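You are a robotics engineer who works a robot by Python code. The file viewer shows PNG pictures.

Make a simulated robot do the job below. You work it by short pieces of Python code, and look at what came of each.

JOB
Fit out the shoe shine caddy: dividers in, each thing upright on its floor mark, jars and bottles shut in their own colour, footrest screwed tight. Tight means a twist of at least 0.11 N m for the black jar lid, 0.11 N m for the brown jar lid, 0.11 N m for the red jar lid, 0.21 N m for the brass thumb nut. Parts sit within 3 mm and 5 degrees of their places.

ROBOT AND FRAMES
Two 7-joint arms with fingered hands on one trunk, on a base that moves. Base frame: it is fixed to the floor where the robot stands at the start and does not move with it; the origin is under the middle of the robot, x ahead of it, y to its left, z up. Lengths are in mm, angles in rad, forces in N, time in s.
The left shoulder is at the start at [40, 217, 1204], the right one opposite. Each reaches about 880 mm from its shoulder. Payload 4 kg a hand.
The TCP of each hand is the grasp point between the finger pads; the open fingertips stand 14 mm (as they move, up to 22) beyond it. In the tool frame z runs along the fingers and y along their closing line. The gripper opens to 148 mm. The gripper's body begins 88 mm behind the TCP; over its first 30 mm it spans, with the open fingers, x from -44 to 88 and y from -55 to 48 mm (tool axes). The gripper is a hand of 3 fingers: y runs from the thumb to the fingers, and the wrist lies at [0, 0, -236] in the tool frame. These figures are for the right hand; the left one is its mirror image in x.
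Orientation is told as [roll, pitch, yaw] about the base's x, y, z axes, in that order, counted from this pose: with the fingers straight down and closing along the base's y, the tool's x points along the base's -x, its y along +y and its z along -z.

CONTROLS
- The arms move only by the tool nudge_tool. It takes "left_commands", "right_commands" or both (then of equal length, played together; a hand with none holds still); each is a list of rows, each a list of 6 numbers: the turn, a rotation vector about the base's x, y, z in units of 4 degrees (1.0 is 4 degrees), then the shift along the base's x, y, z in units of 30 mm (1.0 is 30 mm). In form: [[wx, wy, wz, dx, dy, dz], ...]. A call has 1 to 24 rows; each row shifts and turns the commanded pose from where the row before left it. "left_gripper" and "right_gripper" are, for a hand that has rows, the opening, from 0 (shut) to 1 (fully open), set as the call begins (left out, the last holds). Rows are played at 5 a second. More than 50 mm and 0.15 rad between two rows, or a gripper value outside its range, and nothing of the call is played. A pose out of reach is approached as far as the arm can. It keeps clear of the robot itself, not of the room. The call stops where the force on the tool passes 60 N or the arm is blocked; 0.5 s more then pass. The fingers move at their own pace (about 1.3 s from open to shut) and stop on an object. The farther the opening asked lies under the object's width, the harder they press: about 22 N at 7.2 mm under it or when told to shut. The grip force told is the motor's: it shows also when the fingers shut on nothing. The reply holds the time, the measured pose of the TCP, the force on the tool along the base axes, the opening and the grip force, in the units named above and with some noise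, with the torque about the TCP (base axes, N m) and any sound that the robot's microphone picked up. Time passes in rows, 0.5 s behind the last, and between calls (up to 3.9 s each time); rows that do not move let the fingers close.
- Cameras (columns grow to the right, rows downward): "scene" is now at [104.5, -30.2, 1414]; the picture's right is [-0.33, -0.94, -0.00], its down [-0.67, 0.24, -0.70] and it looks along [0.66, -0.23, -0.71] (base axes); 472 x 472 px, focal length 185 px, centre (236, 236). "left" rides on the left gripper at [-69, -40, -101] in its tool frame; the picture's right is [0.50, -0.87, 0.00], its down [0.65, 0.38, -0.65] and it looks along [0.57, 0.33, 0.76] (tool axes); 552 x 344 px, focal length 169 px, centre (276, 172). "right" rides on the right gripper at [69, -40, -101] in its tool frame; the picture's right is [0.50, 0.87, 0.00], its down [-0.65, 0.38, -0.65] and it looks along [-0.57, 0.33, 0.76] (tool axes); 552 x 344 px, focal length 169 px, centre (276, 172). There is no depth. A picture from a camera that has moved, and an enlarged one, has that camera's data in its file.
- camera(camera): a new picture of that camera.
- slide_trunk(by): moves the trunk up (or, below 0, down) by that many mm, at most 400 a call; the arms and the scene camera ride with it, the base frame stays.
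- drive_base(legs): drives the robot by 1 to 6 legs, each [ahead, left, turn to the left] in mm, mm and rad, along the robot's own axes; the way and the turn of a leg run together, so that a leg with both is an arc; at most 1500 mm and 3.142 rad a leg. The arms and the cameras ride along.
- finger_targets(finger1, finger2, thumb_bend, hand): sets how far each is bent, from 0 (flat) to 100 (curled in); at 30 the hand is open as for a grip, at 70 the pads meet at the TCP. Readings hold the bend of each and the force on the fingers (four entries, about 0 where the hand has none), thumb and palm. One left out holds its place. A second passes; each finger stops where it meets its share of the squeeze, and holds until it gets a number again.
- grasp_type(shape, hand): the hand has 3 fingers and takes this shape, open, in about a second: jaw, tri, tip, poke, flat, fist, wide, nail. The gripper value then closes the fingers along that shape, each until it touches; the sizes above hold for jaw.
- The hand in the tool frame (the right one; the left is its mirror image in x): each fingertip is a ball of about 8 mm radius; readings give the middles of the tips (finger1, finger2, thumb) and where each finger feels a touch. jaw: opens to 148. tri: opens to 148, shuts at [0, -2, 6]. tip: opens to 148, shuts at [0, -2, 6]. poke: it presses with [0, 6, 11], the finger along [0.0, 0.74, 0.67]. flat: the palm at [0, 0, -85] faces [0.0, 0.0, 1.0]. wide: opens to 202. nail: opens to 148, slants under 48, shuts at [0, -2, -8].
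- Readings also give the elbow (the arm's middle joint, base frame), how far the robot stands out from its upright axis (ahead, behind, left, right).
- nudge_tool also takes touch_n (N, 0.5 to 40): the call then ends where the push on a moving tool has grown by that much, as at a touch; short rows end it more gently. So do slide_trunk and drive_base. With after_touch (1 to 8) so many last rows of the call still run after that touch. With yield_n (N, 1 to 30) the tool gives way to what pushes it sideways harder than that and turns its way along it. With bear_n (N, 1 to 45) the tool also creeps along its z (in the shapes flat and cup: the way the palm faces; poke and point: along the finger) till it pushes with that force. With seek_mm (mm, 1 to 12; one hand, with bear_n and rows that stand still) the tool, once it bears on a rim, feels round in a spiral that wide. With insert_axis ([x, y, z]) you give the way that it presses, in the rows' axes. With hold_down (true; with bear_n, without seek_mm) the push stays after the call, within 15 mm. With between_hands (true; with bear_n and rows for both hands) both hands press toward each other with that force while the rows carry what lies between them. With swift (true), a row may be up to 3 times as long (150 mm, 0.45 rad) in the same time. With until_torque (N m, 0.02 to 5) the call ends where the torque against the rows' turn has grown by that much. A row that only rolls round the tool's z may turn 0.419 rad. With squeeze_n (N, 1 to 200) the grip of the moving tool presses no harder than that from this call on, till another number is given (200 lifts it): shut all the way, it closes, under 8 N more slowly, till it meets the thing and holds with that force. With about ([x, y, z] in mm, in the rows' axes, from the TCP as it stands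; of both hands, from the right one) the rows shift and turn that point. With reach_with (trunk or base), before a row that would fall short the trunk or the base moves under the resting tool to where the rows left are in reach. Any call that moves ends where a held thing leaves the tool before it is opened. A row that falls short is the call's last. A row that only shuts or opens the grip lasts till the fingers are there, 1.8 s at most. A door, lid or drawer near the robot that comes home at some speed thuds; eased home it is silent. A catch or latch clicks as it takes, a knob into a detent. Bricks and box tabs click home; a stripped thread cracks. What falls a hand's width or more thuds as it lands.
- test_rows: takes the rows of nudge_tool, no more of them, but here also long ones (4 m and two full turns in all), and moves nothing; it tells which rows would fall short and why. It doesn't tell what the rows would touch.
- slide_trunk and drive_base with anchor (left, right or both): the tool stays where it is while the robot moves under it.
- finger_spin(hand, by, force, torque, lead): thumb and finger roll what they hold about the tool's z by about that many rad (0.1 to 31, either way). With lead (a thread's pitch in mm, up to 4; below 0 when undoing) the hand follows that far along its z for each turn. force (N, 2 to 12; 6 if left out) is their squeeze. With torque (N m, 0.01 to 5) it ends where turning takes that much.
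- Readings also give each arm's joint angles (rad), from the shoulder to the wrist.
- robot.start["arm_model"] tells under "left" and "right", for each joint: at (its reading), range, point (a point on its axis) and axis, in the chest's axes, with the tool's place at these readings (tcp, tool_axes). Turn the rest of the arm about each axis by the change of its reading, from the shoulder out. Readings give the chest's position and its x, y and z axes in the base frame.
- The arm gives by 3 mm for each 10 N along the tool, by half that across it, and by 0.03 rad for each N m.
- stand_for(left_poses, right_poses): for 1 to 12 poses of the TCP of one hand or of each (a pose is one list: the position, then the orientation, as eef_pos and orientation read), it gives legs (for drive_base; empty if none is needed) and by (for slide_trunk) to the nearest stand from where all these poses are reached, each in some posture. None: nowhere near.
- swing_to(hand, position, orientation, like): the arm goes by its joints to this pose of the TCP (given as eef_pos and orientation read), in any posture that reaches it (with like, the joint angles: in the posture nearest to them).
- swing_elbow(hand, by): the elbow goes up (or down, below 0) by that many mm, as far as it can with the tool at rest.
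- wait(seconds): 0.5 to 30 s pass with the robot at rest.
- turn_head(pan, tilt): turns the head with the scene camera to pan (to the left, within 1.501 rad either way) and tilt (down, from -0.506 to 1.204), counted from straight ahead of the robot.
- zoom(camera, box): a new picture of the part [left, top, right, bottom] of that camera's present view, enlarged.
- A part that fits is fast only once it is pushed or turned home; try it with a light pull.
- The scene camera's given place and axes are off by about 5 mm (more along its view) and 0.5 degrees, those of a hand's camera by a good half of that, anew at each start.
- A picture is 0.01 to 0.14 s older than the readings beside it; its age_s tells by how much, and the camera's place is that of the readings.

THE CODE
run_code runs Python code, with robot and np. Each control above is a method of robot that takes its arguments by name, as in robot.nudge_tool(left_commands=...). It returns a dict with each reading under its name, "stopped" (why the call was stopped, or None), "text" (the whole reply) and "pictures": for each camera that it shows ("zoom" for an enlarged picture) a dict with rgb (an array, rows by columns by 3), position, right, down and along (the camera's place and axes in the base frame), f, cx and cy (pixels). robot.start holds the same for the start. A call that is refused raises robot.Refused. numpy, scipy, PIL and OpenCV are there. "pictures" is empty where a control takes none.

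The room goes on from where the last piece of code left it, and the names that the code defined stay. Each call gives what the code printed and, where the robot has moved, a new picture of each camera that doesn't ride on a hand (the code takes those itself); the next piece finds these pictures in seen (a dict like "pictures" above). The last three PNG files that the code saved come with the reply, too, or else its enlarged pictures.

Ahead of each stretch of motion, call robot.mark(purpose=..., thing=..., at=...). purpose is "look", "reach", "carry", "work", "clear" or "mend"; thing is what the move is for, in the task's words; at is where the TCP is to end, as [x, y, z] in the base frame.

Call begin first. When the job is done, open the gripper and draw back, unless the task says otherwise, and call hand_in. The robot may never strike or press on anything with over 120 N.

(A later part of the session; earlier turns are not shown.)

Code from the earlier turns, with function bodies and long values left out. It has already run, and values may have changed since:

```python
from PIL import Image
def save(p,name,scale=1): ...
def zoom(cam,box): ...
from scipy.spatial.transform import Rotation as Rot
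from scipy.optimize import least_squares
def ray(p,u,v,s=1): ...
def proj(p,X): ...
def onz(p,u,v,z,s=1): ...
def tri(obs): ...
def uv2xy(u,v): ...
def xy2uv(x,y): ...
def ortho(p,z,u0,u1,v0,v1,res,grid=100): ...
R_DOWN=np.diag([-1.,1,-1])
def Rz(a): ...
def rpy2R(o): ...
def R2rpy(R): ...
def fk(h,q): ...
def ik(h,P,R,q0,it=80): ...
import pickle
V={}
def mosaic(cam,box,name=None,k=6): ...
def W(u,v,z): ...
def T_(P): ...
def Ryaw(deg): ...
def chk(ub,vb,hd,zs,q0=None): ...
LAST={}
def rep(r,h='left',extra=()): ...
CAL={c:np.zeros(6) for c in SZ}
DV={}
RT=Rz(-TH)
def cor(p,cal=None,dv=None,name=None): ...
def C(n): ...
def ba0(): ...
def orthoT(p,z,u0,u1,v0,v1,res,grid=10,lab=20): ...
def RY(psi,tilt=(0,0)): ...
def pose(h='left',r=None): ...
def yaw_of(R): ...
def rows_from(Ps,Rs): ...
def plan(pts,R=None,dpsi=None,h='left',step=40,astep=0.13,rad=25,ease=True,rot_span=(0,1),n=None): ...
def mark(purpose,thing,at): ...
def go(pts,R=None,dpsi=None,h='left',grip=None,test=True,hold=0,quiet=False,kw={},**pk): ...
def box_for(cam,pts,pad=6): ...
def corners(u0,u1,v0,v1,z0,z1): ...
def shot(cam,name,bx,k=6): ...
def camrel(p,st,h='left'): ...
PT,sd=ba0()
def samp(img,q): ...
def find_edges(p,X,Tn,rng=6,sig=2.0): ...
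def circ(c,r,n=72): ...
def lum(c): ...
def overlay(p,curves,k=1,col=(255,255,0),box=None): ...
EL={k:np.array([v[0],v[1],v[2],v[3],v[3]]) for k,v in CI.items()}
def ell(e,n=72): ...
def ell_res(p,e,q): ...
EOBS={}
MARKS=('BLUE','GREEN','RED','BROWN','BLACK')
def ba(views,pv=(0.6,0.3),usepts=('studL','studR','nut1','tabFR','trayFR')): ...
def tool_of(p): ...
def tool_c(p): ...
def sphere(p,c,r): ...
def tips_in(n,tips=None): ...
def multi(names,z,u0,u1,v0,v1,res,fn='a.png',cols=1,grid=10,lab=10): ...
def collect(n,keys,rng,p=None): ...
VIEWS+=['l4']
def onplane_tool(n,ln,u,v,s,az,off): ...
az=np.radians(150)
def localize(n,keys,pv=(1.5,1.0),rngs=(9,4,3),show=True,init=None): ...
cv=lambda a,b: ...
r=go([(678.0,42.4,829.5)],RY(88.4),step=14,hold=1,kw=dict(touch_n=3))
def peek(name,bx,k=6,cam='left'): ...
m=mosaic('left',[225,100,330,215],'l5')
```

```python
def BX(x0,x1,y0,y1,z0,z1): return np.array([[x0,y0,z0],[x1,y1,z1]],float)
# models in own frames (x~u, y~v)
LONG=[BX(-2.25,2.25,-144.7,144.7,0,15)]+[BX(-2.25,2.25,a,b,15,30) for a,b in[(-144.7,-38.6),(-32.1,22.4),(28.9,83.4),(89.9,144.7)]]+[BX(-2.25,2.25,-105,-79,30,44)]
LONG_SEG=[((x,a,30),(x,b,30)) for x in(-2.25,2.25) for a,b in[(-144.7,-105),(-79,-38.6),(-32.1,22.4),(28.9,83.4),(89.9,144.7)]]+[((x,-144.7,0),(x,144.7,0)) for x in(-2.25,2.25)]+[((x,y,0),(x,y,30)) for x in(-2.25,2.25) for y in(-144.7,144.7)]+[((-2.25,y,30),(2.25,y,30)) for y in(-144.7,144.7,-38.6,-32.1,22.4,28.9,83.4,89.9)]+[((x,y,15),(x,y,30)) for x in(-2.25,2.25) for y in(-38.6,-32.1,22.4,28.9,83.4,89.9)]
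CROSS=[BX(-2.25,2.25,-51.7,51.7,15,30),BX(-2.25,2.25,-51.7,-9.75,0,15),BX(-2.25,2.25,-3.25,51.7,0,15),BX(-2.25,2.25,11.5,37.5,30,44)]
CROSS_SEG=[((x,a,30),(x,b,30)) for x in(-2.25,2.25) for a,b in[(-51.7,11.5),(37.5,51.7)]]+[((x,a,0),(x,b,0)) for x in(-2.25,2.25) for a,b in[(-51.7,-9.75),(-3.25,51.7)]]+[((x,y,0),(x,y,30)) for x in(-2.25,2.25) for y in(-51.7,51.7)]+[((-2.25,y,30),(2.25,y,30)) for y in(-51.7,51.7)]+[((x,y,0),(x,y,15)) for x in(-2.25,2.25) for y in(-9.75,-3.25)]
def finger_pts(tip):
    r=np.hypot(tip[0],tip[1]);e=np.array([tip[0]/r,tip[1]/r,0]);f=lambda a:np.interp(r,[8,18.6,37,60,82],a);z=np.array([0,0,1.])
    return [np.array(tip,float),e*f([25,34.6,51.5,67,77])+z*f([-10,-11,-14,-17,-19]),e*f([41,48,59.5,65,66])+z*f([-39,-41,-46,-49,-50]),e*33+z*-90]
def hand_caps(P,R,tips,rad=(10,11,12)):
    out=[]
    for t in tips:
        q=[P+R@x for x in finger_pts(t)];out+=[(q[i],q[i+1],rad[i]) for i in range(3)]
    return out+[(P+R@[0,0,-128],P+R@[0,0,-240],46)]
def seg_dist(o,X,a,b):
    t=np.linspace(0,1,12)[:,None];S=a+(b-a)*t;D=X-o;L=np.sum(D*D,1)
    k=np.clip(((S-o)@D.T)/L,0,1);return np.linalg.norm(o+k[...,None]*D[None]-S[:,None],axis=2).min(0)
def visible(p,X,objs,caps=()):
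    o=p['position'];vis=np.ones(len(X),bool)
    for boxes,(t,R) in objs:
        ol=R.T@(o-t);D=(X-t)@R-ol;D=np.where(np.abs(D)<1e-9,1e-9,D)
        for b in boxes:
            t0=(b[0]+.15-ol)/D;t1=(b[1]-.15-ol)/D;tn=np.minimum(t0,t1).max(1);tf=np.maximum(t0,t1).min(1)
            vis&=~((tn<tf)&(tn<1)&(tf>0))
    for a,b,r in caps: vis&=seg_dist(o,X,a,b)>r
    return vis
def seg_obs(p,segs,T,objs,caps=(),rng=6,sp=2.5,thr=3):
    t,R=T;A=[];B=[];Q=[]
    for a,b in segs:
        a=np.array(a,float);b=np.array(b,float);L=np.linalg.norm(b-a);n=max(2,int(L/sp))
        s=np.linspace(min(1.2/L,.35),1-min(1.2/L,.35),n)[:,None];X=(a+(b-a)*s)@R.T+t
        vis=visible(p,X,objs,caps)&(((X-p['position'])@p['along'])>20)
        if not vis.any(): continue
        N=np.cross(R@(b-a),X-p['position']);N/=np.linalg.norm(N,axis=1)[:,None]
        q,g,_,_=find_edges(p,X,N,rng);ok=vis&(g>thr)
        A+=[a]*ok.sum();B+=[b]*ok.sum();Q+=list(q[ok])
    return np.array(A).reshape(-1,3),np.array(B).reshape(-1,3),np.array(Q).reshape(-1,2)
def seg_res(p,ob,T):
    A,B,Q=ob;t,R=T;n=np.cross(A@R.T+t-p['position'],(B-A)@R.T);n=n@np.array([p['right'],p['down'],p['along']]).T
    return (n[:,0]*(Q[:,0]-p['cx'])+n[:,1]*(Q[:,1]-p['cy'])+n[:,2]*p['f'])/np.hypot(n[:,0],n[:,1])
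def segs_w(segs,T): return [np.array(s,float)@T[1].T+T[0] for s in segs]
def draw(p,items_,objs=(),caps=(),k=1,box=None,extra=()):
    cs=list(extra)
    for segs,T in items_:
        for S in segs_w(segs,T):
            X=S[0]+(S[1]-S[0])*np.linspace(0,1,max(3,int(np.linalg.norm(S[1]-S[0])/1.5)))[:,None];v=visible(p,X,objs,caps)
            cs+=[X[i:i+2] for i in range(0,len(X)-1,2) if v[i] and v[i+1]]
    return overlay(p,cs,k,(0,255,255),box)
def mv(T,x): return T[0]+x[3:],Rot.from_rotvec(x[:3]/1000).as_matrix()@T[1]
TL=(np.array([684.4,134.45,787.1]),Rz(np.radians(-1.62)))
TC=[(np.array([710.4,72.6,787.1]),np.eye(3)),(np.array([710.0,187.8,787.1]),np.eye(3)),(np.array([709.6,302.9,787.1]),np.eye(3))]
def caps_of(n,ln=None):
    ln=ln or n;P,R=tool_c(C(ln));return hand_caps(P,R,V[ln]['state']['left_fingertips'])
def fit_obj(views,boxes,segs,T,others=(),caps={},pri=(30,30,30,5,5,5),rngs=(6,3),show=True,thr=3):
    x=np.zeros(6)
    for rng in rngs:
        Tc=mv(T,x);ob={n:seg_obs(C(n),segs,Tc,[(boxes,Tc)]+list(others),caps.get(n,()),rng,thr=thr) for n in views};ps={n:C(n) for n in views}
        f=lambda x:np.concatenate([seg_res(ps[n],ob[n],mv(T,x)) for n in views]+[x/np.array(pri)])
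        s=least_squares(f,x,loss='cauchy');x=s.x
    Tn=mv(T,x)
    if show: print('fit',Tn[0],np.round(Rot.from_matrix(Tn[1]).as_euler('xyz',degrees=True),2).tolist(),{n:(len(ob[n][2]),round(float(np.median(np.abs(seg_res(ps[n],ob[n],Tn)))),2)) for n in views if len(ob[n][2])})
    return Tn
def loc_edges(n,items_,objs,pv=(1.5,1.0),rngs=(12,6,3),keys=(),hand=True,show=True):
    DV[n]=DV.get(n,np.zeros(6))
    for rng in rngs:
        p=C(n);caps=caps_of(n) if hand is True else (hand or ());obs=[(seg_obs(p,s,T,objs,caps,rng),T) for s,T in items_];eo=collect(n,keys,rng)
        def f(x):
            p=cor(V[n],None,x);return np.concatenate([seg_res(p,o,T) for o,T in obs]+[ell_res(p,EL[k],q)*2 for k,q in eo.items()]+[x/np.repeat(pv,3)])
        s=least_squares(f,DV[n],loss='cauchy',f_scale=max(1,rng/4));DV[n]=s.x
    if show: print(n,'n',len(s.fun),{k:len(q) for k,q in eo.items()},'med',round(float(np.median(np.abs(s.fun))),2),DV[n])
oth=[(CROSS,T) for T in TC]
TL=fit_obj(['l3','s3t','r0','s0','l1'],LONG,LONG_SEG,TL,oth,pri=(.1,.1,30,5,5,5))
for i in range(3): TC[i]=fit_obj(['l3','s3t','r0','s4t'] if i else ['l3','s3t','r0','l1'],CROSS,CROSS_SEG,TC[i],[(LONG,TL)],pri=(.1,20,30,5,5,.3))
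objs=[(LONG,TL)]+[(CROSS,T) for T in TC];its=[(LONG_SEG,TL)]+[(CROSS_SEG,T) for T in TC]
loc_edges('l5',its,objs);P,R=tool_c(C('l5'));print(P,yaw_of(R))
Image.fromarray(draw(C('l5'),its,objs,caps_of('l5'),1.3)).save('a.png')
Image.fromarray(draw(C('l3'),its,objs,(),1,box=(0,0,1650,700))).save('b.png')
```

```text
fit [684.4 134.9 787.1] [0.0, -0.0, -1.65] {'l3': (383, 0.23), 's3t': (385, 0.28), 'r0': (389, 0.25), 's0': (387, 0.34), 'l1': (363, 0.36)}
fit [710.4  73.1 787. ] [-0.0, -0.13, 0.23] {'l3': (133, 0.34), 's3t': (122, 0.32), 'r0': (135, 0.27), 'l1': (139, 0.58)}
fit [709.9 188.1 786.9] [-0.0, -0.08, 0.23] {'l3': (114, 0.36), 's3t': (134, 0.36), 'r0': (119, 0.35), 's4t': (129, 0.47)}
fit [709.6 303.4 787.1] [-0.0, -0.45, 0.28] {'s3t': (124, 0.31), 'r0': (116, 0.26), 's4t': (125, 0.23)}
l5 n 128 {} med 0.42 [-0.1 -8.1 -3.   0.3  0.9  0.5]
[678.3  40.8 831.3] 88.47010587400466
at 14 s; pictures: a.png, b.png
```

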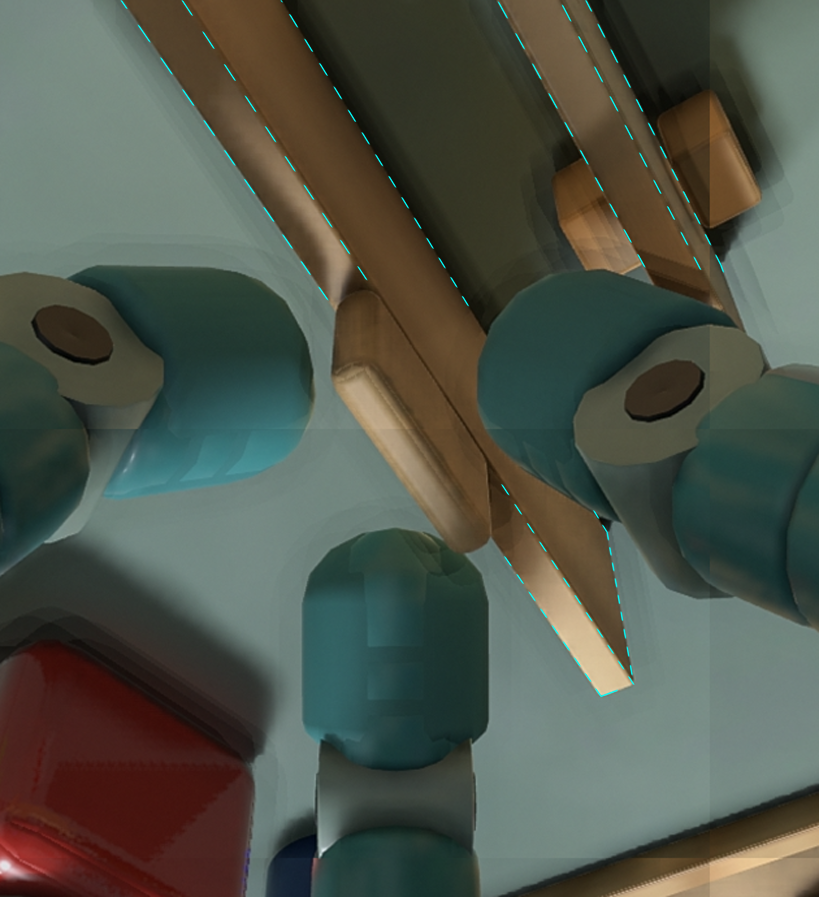

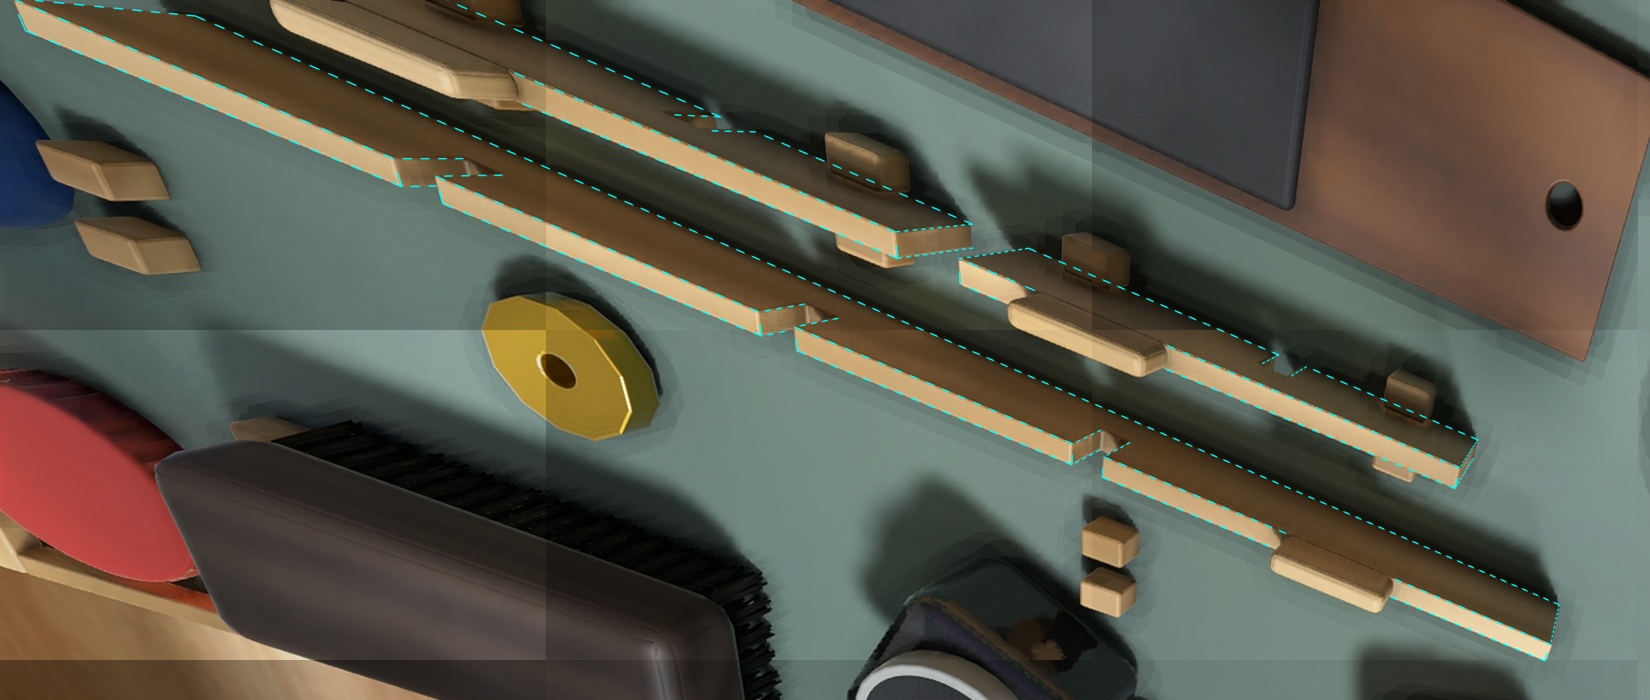

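```python
def shift(d,rot=(0,0,0),h='left',n=1,hold=1,grip=None,quiet=False,extra=(),**kw):
    """relative move in table axes; rot in degrees"""
    row=[float(x) for x in np.r_[RT.T@np.array(rot,float)/4,RT.T@np.array(d,float)/30]/n]
    a={h+'_commands':[row]*n+[[0.]*6]*hold};a.update(kw)
    if grip is not None: a[h+'_gripper']=float(np.clip(grip/148,0,1))
    r=robot.nudge_tool(**a);LAST.update({k:v for k,v in r.items() if k!='pictures'})
    if not quiet: rep(r,h,extra)
    return r
def close(sq=22,w=0,hold=2,**kw):
    return shift((0,0,0),hold=hold,grip=w,squeeze_n=sq,extra=('left_fingertips','left_finger forces','left_bend'),**kw)
r=shift((-0.2,1.7,-2.0),hold=0)
r=close(22)
m=mosaic('left',[150,0,345,215],'l6');m['state']=dict(LAST);save(m,'a.png',0.9);print(r['text'][:700])
```

```text
t 14.8 stop None | left uvz [676.5  42.2 829.3] rpy [0.23, 0.17, 88.65] F [ 0.3 -0.1  0.1] Tq [0.009, 0.004, -0.01] w 19.0 gf 0.0
t 16.2 stop None | left uvz [676.5  42.5 829.1] rpy [0.23, 0.17, 88.65] F [0.8 0.4 0.2] Tq [-0.039, 0.016, -0.02] w 2.3 gf 22.3
    left_fingertips [[-5.7, 4.2, 5.0], [4.7, 4.7, 5.0], [-0.2, -10.5, 6.0]]
    left_finger forces [0.0, 0.1, 0.0, 0.0, 21.8, 0.1]
    left_bend [71.0, 71.0, 69.0]
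time: 16.2
left_eef_pos: [638.9, -226.3, 829.1]
left_orientation: [0.004, 0.003, 1.144]
left_ft_force: [0.9, 0.0, 0.2]
left_mean force: [-0.06, 0.11, 0.29]
left_wrist_torque: [-0.03, 0.03, -0.02]
left_gripper_width: 2.3
left_finger_force: 22.3
left_shape: jaw
left_bend: [71.0, 71.0, 69.0]
left_finger forces: [0.0, 0.1, 0.0, 0.0, 21.8, 0.1]
left_fingertips: [[-5.7, 4.2, 5.0], [4.7, 4.7, 5.0], [-0.2, -10.5, 6.0]]
left_touch: [-, -, [0.3, -5.2, 6.1]]
left_joint angles: [1.237, 1.306, -1.695, 2.176, -2.34, 1.496, 0.864]
left_elbow: [654.1, 38.7, 1160.6]
right_eef_pos: [103.9, -783.6, 1110.5]
right_orientation: [0.002, 0.0, -0.797]
right_ft_force: [0.1, 0.3, 1.0]
right_mean force: [0.1, 0.02, -0.
at 16 s; pictures: scene, a.png
```

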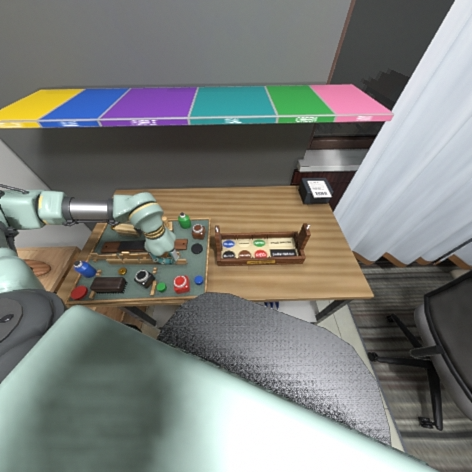

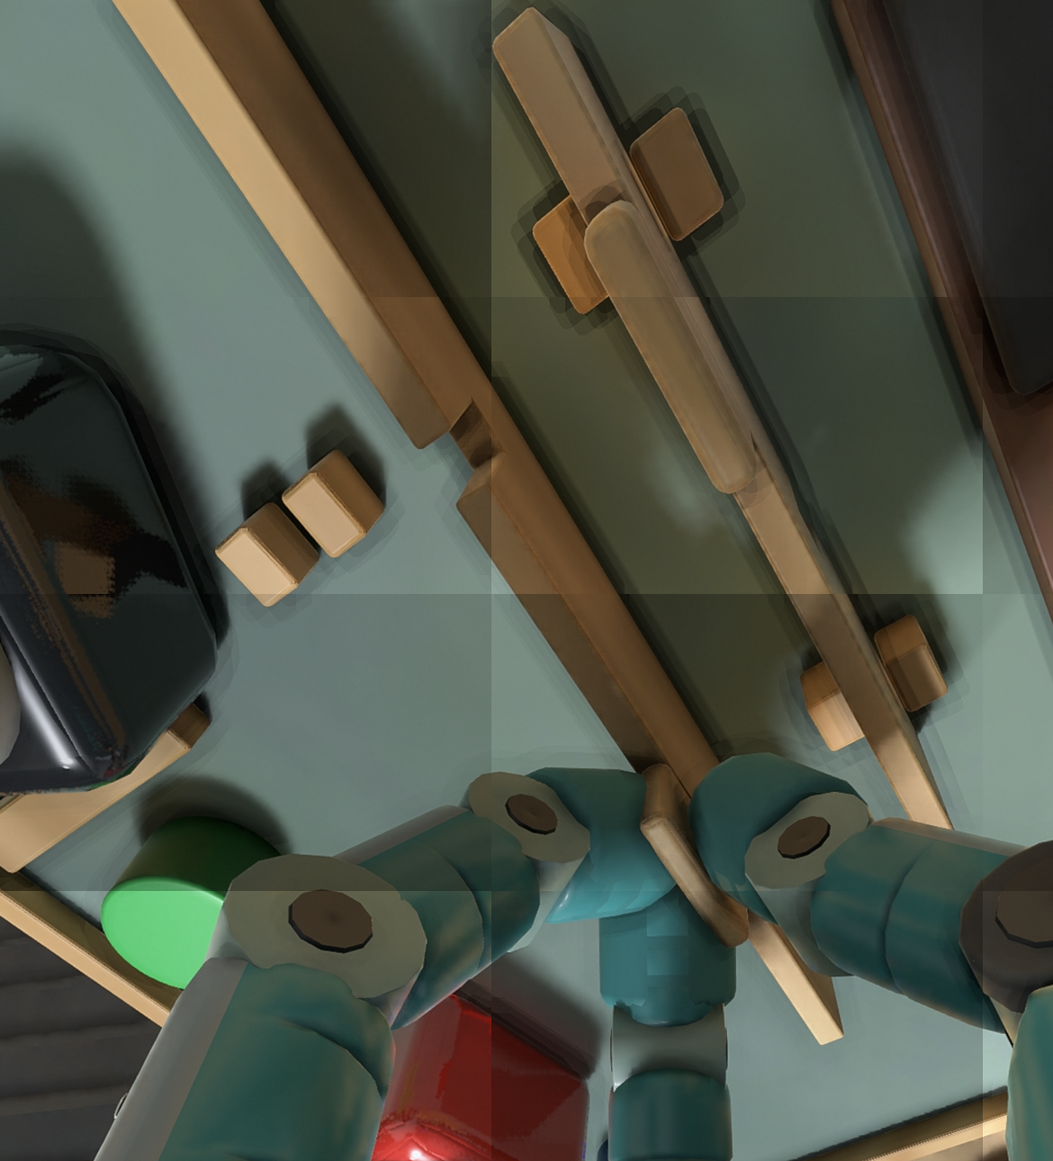

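```python
its=[(CROSS_SEG,T) for T in TC]
loc_edges('l6',its[:1],objs);P,R=tool_c(C('l6'));print('tool',P,yaw_of(R))
T6=fit_obj(['l6'],LONG,LONG_SEG,TL,oth,{'l6':caps_of('l6')},rngs=(20,10,4))
def rel(T,P,R): return R.T@(T[0]-P),R.T@T[1]
def absT(H,P,R): return P+R@H[0],R@H[1]
H6=rel(T6,P,R)
mark('carry','long divider',(726,-375,838))
r=go([(677.5,42.5,890)],step=25)
m=mosaic('left',[150,0,345,215],'l7');m['state']=dict(LAST)
shot('scene','s7',(640,830,-80,340,785,900));localize('s7',['brown','black','holeR','holeL'])
P,R=tool_c(C('l7'));T7=absT(H6,P,R)
Image.fromarray(draw(C('l7'),[(LONG_SEG,T7)],[(LONG,T7)],caps_of('l7'),0.8)).save('a.png')
Image.fromarray(draw(C('s7'),[(LONG_SEG,T7)],[(LONG,T7)],caps_of('l7'),1.4)).save('b.png');print(r['left_fingertips'],r['left_finger forces'])
```

```text
l6 n 115 {} med 0.38 [ -0.1 -11.5  -7.4   0.9  -0.7  -0.1]
tool [677.2  42.6 828.1] 88.59923986386418
fit [683.  135.5 789.3] [0.53, 2.48, -2.46] {'l6': (157, 0.18)}
t 17.6 stop None | left uvz [678.9  42.7 887.9] rpy [0.23, 0.29, 88.65] F [ 0.3  0.2 -0.3] Tq [-0.052, 0.021, 0.0] w 2.1 gf 22.0
s7 {'brown': 60, 'black': 59, 'holeR': 24, 'holeL': 24} rms 0.24 [ 0.  -0.1  0.   0.1  0.   0.2]
[[-5.7, 4.2, 5.0], [4.7, 4.7, 5.0], [-0.2, -10.5, 6.0]] [0.0, 0.0, 0.1, 0.0, 21.8, 0.0]
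at 18 s; pictures: scene, a.png, b.png
```

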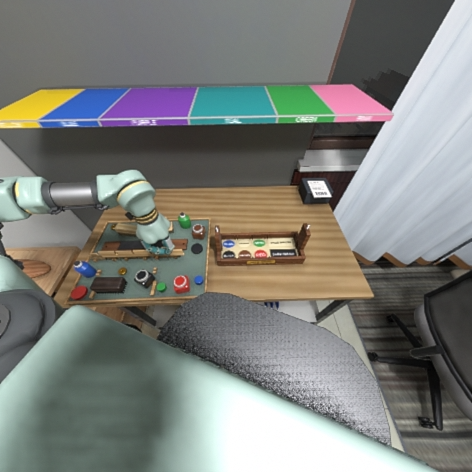

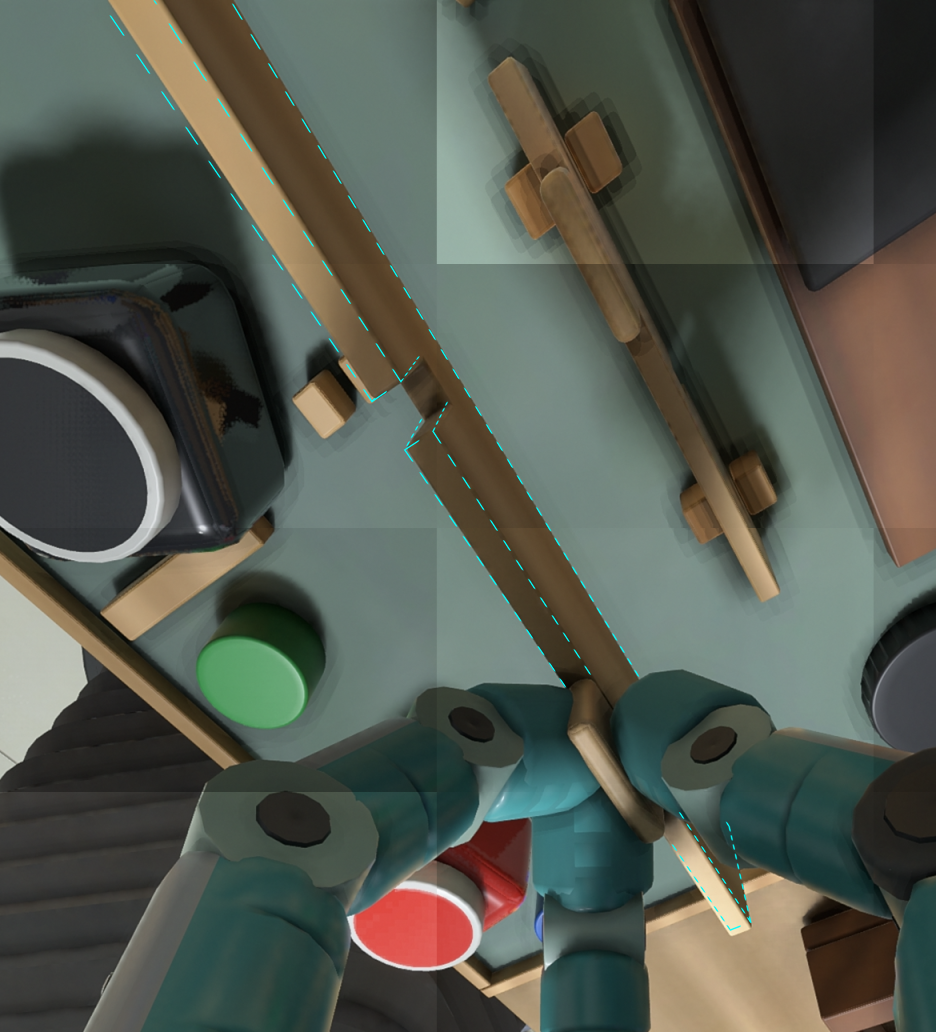

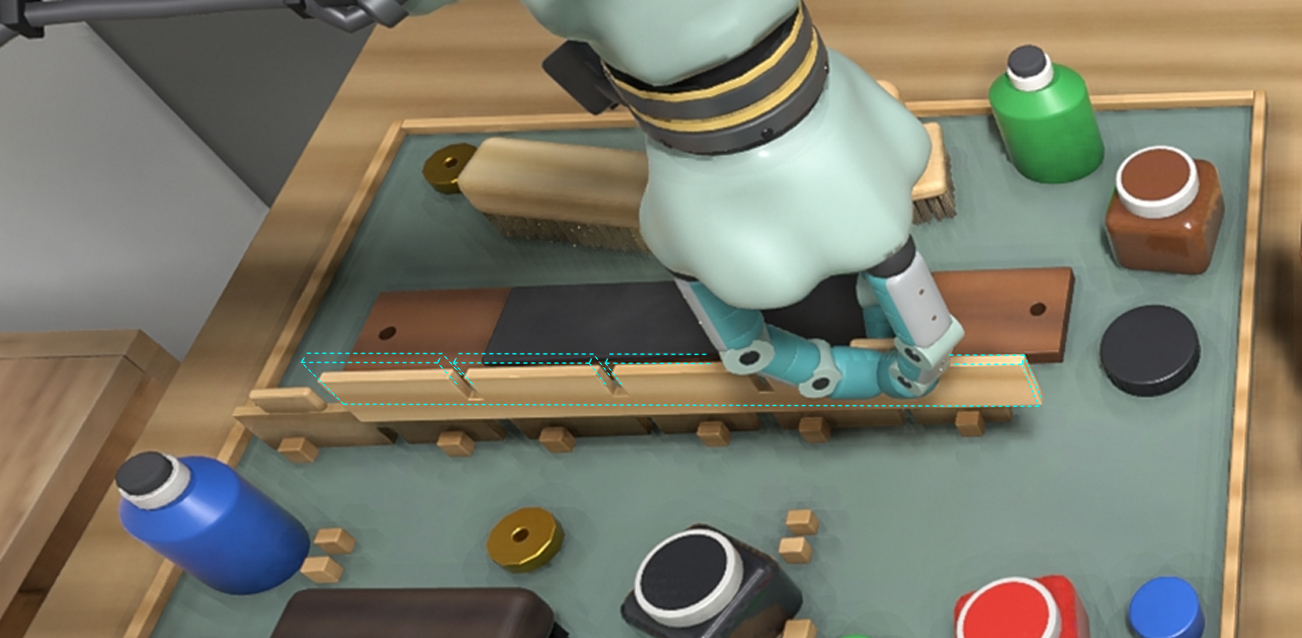

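```python
loc_edges('l7',its[:1],[(CROSS,T) for T in TC]+[(LONG,T7)],keys=['black']);P,R=tool_c(C('l7'));print('tool',P,yaw_of(R))
def rot_about(T,c,deg):
    Q=Rot.from_rotvec(np.radians(deg)).as_matrix();return c+Q@(T[0]-c),Q@T[1]
cp=caps_of('l7');T7=rot_about(absT(H6,P,R),P-[0,0,6],(-3,0,0))
T7=fit_obj(['l7','s7'],LONG,LONG_SEG,T7,(),{'l7':cp,'s7':cp},rngs=(8,5,3));H7=rel(T7,P,R)
Image.fromarray(draw(C('s7'),[(LONG_SEG,T7)],[(LONG,T7)],cp,2,box=(180,200,800,330))).save('b.png')
```

```text
l7 n 170 {'black': 38} med 0.53 [-7.   4.3 -0.1 -0.8 -2.1 -0.3]
tool [679.2  43.5 888.6] 88.809403062816
fit [684.3 134.4 844.3] [-2.18, 1.75, -2.15] {'l7': (154, 0.21), 's7': (331, 0.29)}
at 18 s; pictures: b.png
```

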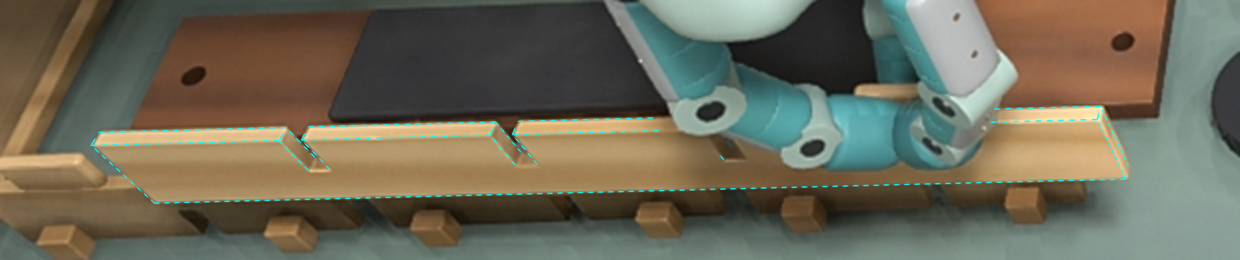

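```python
CY=np.radians(-0.45);TCAD=(np.array([724.1,-283.0,796.6]),Rz(CY))
ribs=[]
for y in(86.65,25.65,-35.35):
    for s_ in(-1,1):
        for x0,x1 in((-52.75,-49.25),(49.25,52.75)): ribs.append(BX(x0,x1,y+s_*5-1.75,y+s_*5+1.75,0,29.7))
for s_ in(-1,1):
    for y0,y1 in((-145.65,-142.15),(142.15,145.65)): ribs.append(BX(6.5+s_*5-1.75,6.5+s_*5+1.75,y0,y1,0,29.7))
PZ=120.5
CAD=[BX(-61.75,-52.75,-145.65,145.65,-13,29.7),BX(52.75,61.75,-145.65,145.65,-13,29.7),BX(-61.75,61.75,145.65,159.3,-13,29.7),BX(-61.75,61.75,-159.3,-145.65,-13,29.7),BX(-25.3,25.3,145.65,159.3,29.7,PZ),BX(-25.3,25.3,-159.3,-145.65,29.7,PZ)]+ribs
def box_segs(b,top=True,vert=True):
    (x0,y0,z0),(x1,y1,z1)=b;c=[(x0,y0),(x1,y0),(x1,y1),(x0,y1)];out=[]
    for i in range(4):
        if top: out.append(((*c[i],z1),(*c[(i+1)%4],z1)))
        if vert: out.append(((*c[i],z0),(*c[i],z1)))
    return out
CAD_SEG=box_segs(BX(-52.75,52.75,-145.65,145.65,0,29.7),vert=False)+box_segs(BX(-52.75,52.75,-145.65,145.65,0,0),vert=False)+box_segs(BX(-61.75,61.75,-159.3,159.3,0,29.7),vert=False)+box_segs(CAD[4])+box_segs(CAD[5])
RIB_SEG=sum([box_segs(b) for b in ribs],[])
TCAD=fit_obj(['l2','l1','s1','r0','l3'],CAD,CAD_SEG+RIB_SEG,TCAD,pri=(.1,.1,30,5,5,.05),rngs=(4,3,2))
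Image.fromarray(draw(C('l2'),[(CAD_SEG+RIB_SEG,TCAD)],[(CAD,TCAD)],(),0.9,box=(280,0,1992,950))).save('a.png')
def tool_for(H,T): R=T[1]@H[1].T;return T[0]-R@H[0],R
TLG=absT((np.array([6.5,0,0.]),np.eye(3)),*TCAD)
Pg,Rg=tool_for(H7,TLG);print(Pg,Rot.from_matrix(Rg@R_DOWN.T).as_euler('xyz',degrees=True))
r=go([(672,0,948),(672,-290,948),(Pg[0]-46,Pg[1],905)],Rg,step=35,rad=60)
m=mosaic('left',[150,0,400,215],'l8');m['state']=dict(LAST)
shot('scene','s8',(650,795,-450,-115,790,940));localize('s8',MARKS)
P,R=tool_c(C('l8'));T8=absT(H7,P,R)
Image.fromarray(draw(C('s8'),[(LONG_SEG,T8),(CAD_SEG,TCAD)],[(LONG,T8),(CAD,TCAD)],caps_of('l8'),2)).save('b.png')
Image.fromarray(draw(C('l8'),[(LONG_SEG,T8),(CAD_SEG,TCAD)],[(LONG,T8),(CAD,TCAD)],caps_of('l8'),0.8)).save('c.png')
```

```text
fit [ 724.4 -282.9  796.4] [0.02, -0.1, -0.44] {'l2': (1334, 0.72), 'l1': (1361, 0.64), 's1': (1506, 0.49), 'r0': (1316, 0.63), 'l3': (940, 0.69)}
[ 727.1 -375.7  837.1] [-1.5 -1.8 90.5]
t 21.8 stop None | left uvz [ 680.8 -375.4  905.3] rpy [-1.43, -2.01, 90.08] F [-0.7 -0.4 -0.8] Tq [-0.028, -0.012, 0.02] w 2.1 gf 22.1
s8 {'BLUE': 26, 'GREEN': 30, 'RED': 37, 'BROWN': 37, 'BLACK': 38} rms 0.3 [ 0.  -0.  -0.1 -0.  -0.   0.1]
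at 22 s; pictures: scene, a.png, b.png, c.png
```

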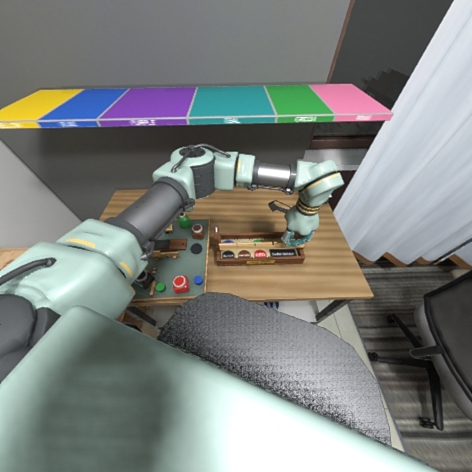

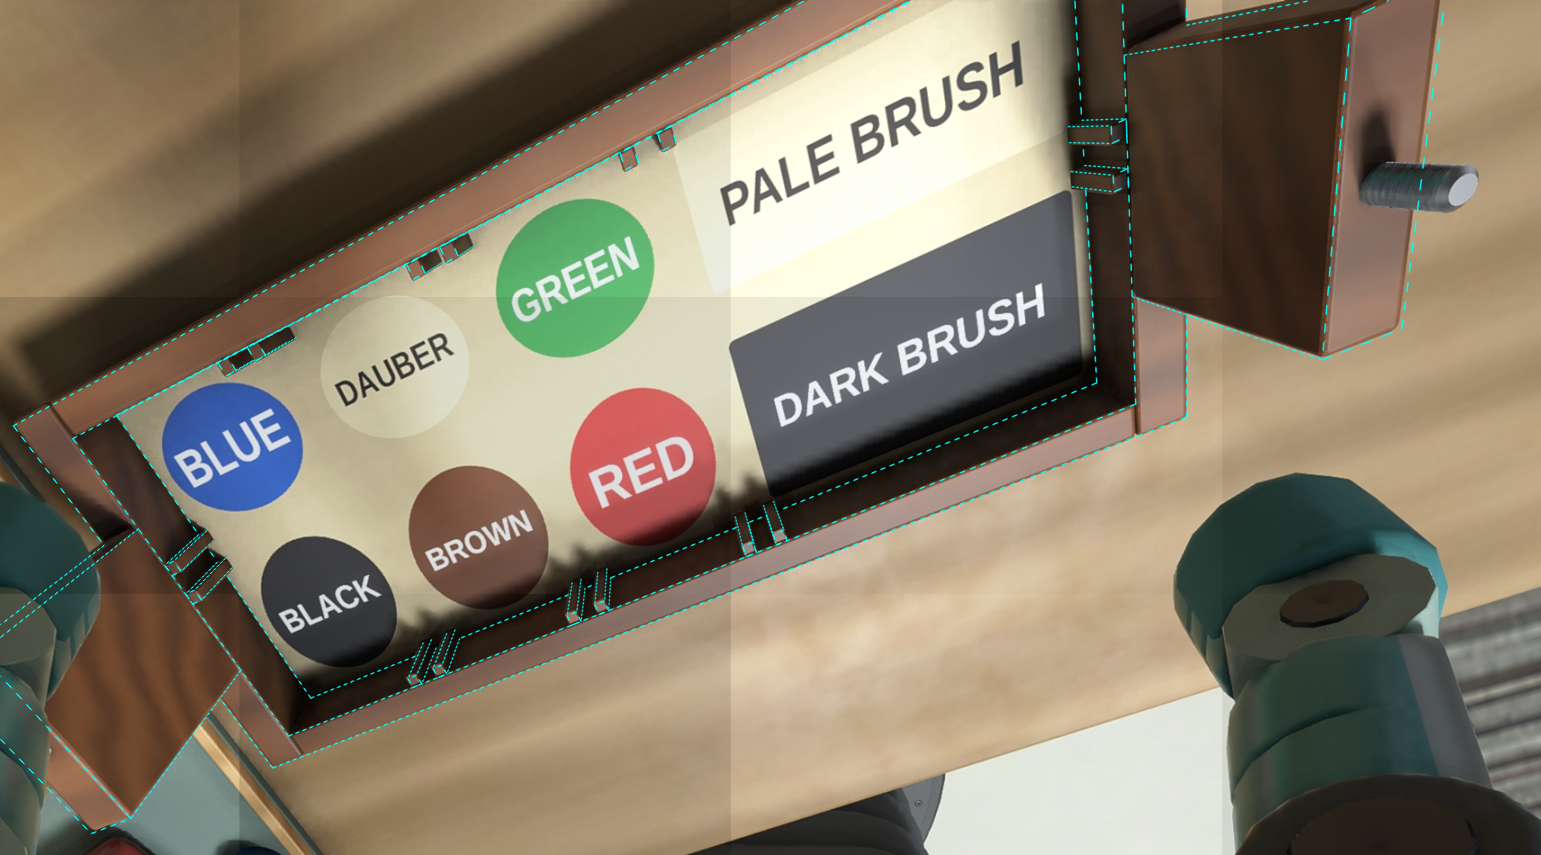

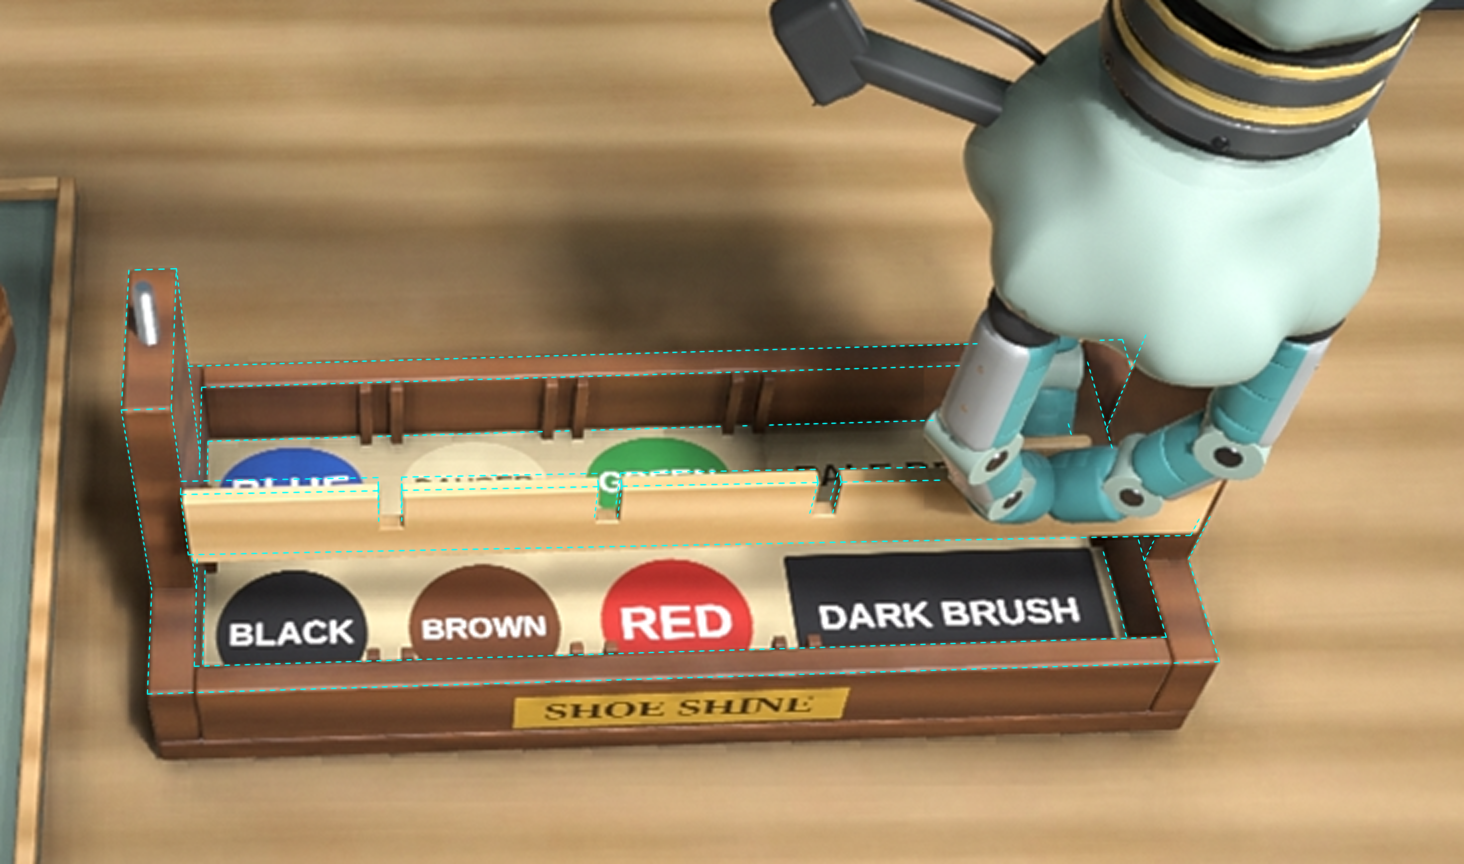

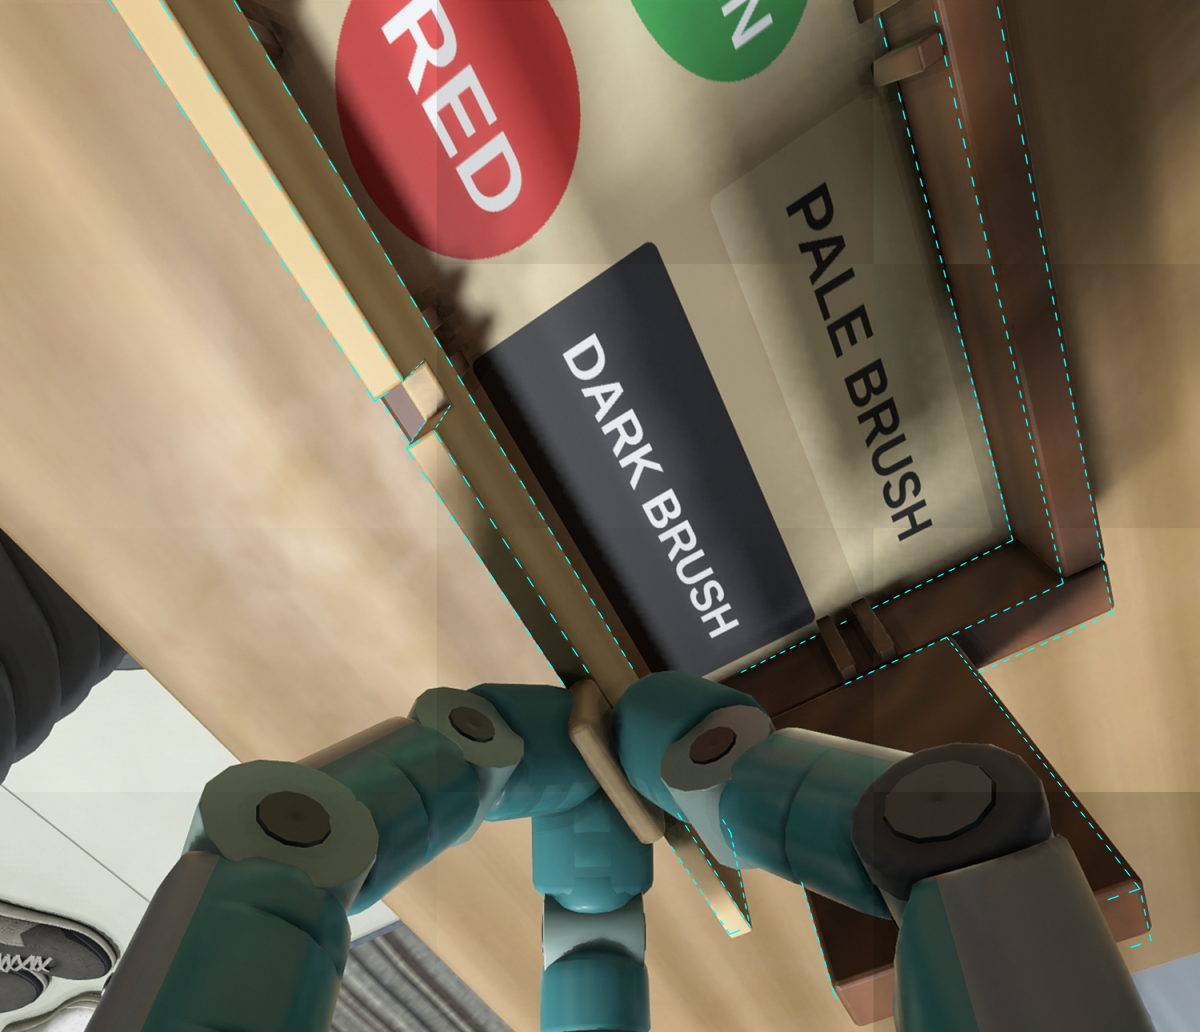

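```python
def relcad(T):
    t,R=rel(T,*TCAD);return t,Rot.from_matrix(R).as_euler('xyz',degrees=True)
def ends(T,half,z=0): return [TCAD[1].T@(T[0]+T[1]@[0,y,z]-TCAD[0]) for y in(half,-half)]
def measure_held(ln,sn,H,boxes,segs,fixed=(),keys=MARKS,extra_items=()):
    P,R=tool_c(C(ln));T=absT(H,P,R);objs=[(CAD,TCAD),(boxes,T)]+list(fixed)
    loc_edges(ln,[(CAD_SEG,TCAD)]+list(extra_items),objs,pv=(4,1.0),keys=keys,rngs=(14,7,4))
    P,R=tool_c(C(ln));cp=caps_of(ln)
    T=fit_obj([ln,sn],boxes,segs,absT(H,P,R),[(CAD,TCAD)]+list(fixed),{ln:cp,sn:cp},rngs=(6,3))
    print('tool',P,np.round(Rot.from_matrix(R@R_DOWN.T).as_euler('xyz',degrees=True),2).tolist(),'| in caddy',relcad(T)[0],np.round(relcad(T)[1],2).tolist())
    return T,rel(T,P,R),P,R
T8,H8,P,R=measure_held('l8','s8',H7,LONG,LONG_SEG);print(ends(T8,144.7),H8[0],H7[0])
```

```text
l8 n 286 {'GREEN': 19, 'RED': 29} med 0.7 [-5.3  3.4  6.6 -1.5 -0.9  0.3]
fit [ 685.2 -283.   864.6] [-0.89, -0.03, -1.01] {'l8': (160, 0.41), 's8': (330, 0.48)}
tool [ 680.1 -375.2  905.4] [-1.69, -1.69, 89.89] | in caddy [-39.1  -0.4  68.2] [-0.91, 0.07, -0.56]
[array([-37.7, 144.3,  65.9]), array([ -40.5, -145.1,   70.5])] [-90.9  -3.6  43.6] [-91.4  -3.4  43.6]
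at 22 s; pictures: none, as the robot has not moved
```

```python
def move_obj(Tnow,Tgoal,P,n=2,**kw):
    dR=Tgoal[1]@Tnow[1].T;Pn=Tgoal[0]+dR@(P-Tnow[0])
    rv=np.degrees(Rot.from_matrix(dR).as_rotvec());print('move',Pn-P,np.round(rv,2).tolist())
    return shift(Pn-P,rv,n=n,**kw)
def incad(x,y,z,yaw=0): return absT((np.array([x,y,z],float),Rz(np.radians(yaw))),*TCAD)
cnt=[8]
def look2(lbox=[150,0,400,215],sbox=(650,795,-450,-115,790,940),keys=MARKS):
    cnt[0]+=1;ln,sn='l%d'%cnt[0],'s%d'%cnt[0]
    m=mosaic('left',lbox,ln);m['state']=dict(LAST)
    shot('scene',sn,sbox);localize(sn,keys);return ln,sn
r=move_obj(T8,incad(-33,0,35.5),P,n=3,hold=0)
ln,sn=look2();T9,H9,P,R=measure_held(ln,sn,H8,LONG,LONG_SEG);print(ends(T9,144.7),H9[0])
Image.fromarray(draw(C(sn),[(LONG_SEG,T9)],[(LONG,T9),(CAD,TCAD)],caps_of(ln),2.4,box=(40,170,660,400))).save('b.png')
```

```text
move [  7.   -0.3 -34.2] [0.91, -0.08, 0.56]
t 22.9 stop None | left uvz [ 687.8 -376.2  871.4] rpy [-1.49, -3.04, 90.59] F [-0.5  1.2 -0.1] Tq [-0.008, 0.018, -0.01] w 2.1 gf 22.1
s9 {'BLUE': 58, 'GREEN': 60, 'RED': 18} rms 0.51 [ 0.1 -0.1 -0.4 -0.1  0.2 -0.3]
l9 n 304 {'GREEN': 19, 'RED': 25} med 0.92 [12.9  0.9 -1.9  0.3  0.3  2.5]
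fit [ 690.7 -283.7  832.7] [0.75, -0.16, -0.15] {'l9': (153, 0.49), 's9': (335, 0.35)}
tool [ 687.  -377.4  870.7] [-1.77, -3.8, 90.63] | in caddy [-33.6  -1.   36.3] [0.74, -0.05, 0.3]
[array([-34.4, 143.6,  38.1]), array([ -32.9, -145.7,   34.4])] [-90.9  -3.4  44.3]
at 23 s; pictures: scene, b.png
```

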